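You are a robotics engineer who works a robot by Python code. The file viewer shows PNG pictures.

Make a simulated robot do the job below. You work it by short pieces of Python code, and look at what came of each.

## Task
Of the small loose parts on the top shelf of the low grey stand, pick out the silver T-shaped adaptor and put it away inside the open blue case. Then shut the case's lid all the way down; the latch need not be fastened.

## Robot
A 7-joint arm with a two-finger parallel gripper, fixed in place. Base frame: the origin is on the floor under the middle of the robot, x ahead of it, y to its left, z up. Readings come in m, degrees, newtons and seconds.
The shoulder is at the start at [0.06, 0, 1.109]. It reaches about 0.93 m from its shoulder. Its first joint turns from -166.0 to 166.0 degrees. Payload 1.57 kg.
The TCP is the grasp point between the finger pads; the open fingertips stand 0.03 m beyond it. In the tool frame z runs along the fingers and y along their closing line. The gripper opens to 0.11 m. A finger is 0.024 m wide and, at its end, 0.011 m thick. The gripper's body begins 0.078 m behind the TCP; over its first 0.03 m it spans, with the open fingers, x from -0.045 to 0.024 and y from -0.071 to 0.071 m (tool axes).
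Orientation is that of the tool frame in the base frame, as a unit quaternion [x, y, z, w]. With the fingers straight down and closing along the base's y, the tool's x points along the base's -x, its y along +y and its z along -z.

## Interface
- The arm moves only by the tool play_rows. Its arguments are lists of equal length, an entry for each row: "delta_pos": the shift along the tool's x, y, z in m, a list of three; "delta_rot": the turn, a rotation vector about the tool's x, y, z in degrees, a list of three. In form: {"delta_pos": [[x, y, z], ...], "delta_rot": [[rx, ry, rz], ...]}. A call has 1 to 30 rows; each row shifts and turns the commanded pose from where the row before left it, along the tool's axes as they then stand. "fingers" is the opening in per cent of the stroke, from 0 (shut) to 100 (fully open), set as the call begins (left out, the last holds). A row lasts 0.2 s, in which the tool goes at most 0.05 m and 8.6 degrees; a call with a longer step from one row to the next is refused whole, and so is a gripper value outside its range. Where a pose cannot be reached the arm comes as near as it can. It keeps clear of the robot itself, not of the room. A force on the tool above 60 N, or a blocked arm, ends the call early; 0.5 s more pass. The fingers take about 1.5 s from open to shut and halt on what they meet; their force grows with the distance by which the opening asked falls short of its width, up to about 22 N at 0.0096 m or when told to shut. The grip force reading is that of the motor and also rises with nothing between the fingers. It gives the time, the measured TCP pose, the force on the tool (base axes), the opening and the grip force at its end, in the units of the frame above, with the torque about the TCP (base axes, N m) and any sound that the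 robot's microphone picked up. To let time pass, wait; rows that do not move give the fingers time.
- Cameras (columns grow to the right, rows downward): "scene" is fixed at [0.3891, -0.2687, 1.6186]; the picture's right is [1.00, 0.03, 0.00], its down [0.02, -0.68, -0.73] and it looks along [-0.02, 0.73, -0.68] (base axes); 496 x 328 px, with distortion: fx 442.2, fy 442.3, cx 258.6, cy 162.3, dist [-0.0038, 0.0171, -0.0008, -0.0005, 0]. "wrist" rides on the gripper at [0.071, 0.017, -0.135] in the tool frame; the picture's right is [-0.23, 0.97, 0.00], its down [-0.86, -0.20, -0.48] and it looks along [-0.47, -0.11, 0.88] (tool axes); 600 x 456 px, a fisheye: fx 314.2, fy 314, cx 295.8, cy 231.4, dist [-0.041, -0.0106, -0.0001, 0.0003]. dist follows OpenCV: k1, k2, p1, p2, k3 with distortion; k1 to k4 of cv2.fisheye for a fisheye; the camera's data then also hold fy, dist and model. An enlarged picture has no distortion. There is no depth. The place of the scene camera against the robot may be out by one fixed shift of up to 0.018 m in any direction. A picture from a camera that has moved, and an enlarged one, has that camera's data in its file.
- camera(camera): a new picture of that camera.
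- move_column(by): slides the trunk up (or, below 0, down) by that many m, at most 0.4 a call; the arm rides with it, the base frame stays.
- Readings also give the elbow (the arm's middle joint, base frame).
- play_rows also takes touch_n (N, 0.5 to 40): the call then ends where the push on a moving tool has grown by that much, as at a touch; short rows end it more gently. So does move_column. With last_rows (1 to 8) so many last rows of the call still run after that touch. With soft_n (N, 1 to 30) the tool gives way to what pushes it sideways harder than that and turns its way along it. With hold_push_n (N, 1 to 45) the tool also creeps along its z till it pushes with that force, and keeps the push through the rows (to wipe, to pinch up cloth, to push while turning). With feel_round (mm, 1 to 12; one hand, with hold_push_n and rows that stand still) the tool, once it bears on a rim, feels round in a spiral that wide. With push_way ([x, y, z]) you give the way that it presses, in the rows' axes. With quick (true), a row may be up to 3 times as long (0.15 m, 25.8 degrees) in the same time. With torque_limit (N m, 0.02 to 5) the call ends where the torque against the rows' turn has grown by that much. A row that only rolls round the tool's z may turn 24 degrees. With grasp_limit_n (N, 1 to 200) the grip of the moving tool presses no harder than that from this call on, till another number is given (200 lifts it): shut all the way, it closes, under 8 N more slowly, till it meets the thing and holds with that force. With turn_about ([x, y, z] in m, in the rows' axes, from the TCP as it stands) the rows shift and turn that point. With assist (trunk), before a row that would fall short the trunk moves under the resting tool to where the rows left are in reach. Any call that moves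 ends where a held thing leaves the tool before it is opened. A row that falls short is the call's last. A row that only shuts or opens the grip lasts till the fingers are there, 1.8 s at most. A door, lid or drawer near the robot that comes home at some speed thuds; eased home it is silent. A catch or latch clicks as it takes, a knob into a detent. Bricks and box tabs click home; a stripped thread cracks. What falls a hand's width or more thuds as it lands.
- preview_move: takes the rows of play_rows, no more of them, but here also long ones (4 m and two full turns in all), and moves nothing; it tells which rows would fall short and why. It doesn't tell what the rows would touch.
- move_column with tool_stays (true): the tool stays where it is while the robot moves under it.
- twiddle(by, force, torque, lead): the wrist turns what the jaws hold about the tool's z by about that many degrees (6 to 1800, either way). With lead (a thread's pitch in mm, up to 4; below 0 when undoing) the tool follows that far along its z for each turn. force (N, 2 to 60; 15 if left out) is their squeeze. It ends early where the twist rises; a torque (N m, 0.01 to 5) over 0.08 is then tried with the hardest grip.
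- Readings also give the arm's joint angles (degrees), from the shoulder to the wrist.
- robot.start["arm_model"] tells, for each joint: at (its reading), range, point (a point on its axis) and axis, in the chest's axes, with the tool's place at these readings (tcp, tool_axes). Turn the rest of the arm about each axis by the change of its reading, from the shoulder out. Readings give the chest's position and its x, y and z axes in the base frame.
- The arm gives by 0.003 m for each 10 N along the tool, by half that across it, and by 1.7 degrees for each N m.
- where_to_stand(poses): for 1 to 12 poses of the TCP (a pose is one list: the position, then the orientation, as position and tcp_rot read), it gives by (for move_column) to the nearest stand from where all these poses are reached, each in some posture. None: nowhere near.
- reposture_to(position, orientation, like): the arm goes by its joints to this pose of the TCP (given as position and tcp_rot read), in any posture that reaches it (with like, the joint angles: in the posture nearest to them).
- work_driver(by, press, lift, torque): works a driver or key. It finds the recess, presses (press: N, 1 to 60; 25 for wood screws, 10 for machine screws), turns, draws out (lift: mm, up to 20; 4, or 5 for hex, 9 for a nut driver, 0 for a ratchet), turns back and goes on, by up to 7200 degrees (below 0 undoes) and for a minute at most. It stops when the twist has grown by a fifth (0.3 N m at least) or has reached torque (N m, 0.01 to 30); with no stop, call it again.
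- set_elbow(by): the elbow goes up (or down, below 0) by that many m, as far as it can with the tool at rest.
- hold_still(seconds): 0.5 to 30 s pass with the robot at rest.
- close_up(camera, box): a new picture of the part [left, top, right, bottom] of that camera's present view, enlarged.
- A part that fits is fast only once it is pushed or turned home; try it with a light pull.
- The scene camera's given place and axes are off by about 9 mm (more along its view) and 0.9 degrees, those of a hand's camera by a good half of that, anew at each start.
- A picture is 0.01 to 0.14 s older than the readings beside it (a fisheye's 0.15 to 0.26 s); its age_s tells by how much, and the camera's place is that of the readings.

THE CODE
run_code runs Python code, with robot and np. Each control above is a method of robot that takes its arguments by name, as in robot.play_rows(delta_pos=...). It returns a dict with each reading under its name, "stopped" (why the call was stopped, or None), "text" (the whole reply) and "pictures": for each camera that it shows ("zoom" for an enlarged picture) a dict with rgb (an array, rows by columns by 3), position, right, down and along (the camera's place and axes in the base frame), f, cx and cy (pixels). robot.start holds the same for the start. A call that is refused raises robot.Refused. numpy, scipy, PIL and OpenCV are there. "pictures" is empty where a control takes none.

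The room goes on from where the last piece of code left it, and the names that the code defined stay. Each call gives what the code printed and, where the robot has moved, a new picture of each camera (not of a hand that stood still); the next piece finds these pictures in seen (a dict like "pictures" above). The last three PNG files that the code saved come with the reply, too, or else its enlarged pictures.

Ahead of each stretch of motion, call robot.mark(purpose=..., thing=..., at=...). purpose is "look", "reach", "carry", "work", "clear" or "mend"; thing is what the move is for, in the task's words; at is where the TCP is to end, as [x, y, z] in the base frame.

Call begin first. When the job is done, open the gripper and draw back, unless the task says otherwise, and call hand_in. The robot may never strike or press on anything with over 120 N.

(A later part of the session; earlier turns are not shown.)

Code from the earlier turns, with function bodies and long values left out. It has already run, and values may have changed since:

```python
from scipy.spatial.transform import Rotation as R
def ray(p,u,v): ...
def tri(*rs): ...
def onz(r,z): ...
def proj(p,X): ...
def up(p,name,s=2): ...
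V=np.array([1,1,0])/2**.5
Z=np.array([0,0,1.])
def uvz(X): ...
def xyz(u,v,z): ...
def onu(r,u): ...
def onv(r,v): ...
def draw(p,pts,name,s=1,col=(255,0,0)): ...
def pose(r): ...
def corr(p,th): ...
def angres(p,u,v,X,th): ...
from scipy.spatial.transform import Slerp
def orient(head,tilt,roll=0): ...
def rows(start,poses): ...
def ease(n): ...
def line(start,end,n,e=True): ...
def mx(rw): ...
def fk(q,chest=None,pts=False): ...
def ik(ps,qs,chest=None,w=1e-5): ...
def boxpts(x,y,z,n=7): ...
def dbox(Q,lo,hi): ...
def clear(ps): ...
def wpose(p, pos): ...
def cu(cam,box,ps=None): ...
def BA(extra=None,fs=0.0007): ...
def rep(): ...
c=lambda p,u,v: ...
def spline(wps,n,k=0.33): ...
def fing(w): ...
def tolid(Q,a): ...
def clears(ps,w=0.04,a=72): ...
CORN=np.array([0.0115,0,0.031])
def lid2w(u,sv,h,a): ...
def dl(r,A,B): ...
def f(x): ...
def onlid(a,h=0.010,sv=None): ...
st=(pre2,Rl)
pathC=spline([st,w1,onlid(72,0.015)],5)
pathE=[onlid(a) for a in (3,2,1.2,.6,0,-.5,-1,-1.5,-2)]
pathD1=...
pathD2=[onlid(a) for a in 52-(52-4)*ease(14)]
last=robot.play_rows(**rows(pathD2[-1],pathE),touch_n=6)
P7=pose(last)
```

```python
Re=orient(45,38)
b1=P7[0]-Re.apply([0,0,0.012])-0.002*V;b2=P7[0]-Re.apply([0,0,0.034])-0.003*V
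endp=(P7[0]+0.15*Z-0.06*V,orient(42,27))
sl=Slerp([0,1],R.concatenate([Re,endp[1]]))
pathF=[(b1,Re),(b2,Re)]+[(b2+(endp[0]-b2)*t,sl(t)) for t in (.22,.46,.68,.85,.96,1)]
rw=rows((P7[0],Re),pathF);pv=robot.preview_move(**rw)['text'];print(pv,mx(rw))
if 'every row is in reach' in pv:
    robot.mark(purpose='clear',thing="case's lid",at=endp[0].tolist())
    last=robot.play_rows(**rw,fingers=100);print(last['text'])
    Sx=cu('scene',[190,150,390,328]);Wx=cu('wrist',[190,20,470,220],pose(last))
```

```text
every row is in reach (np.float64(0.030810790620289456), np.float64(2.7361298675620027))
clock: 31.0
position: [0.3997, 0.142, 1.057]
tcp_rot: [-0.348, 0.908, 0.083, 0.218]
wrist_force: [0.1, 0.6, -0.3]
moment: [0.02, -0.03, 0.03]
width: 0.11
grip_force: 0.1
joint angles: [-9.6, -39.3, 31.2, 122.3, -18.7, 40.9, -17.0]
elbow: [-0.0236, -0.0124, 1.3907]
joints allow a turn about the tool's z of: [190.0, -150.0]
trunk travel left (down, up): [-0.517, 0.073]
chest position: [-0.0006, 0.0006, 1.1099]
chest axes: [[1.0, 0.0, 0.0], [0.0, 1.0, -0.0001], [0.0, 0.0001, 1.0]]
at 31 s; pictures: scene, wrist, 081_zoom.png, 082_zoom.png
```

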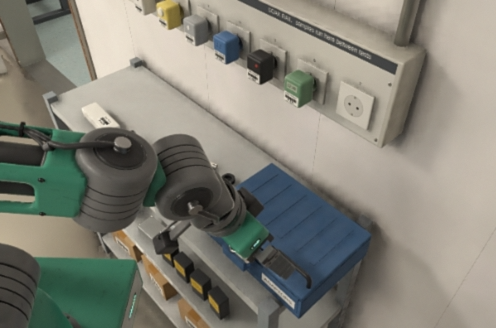

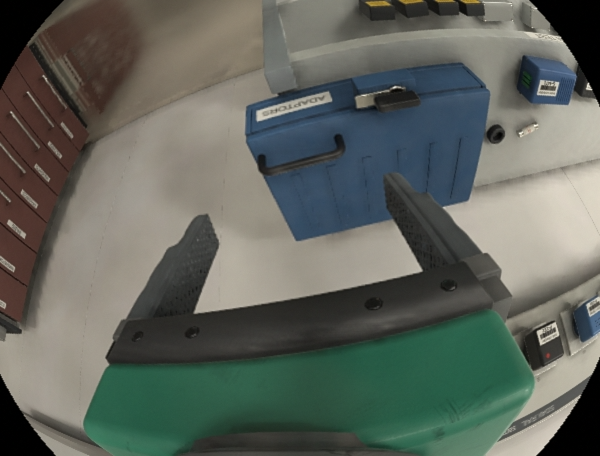

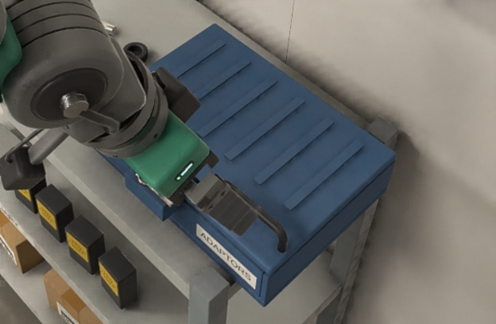

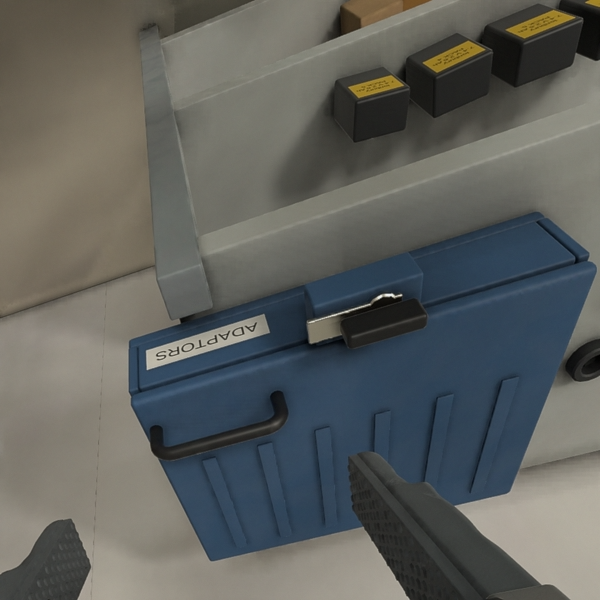

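Request:
hand_in()

```text
Handed in.
```

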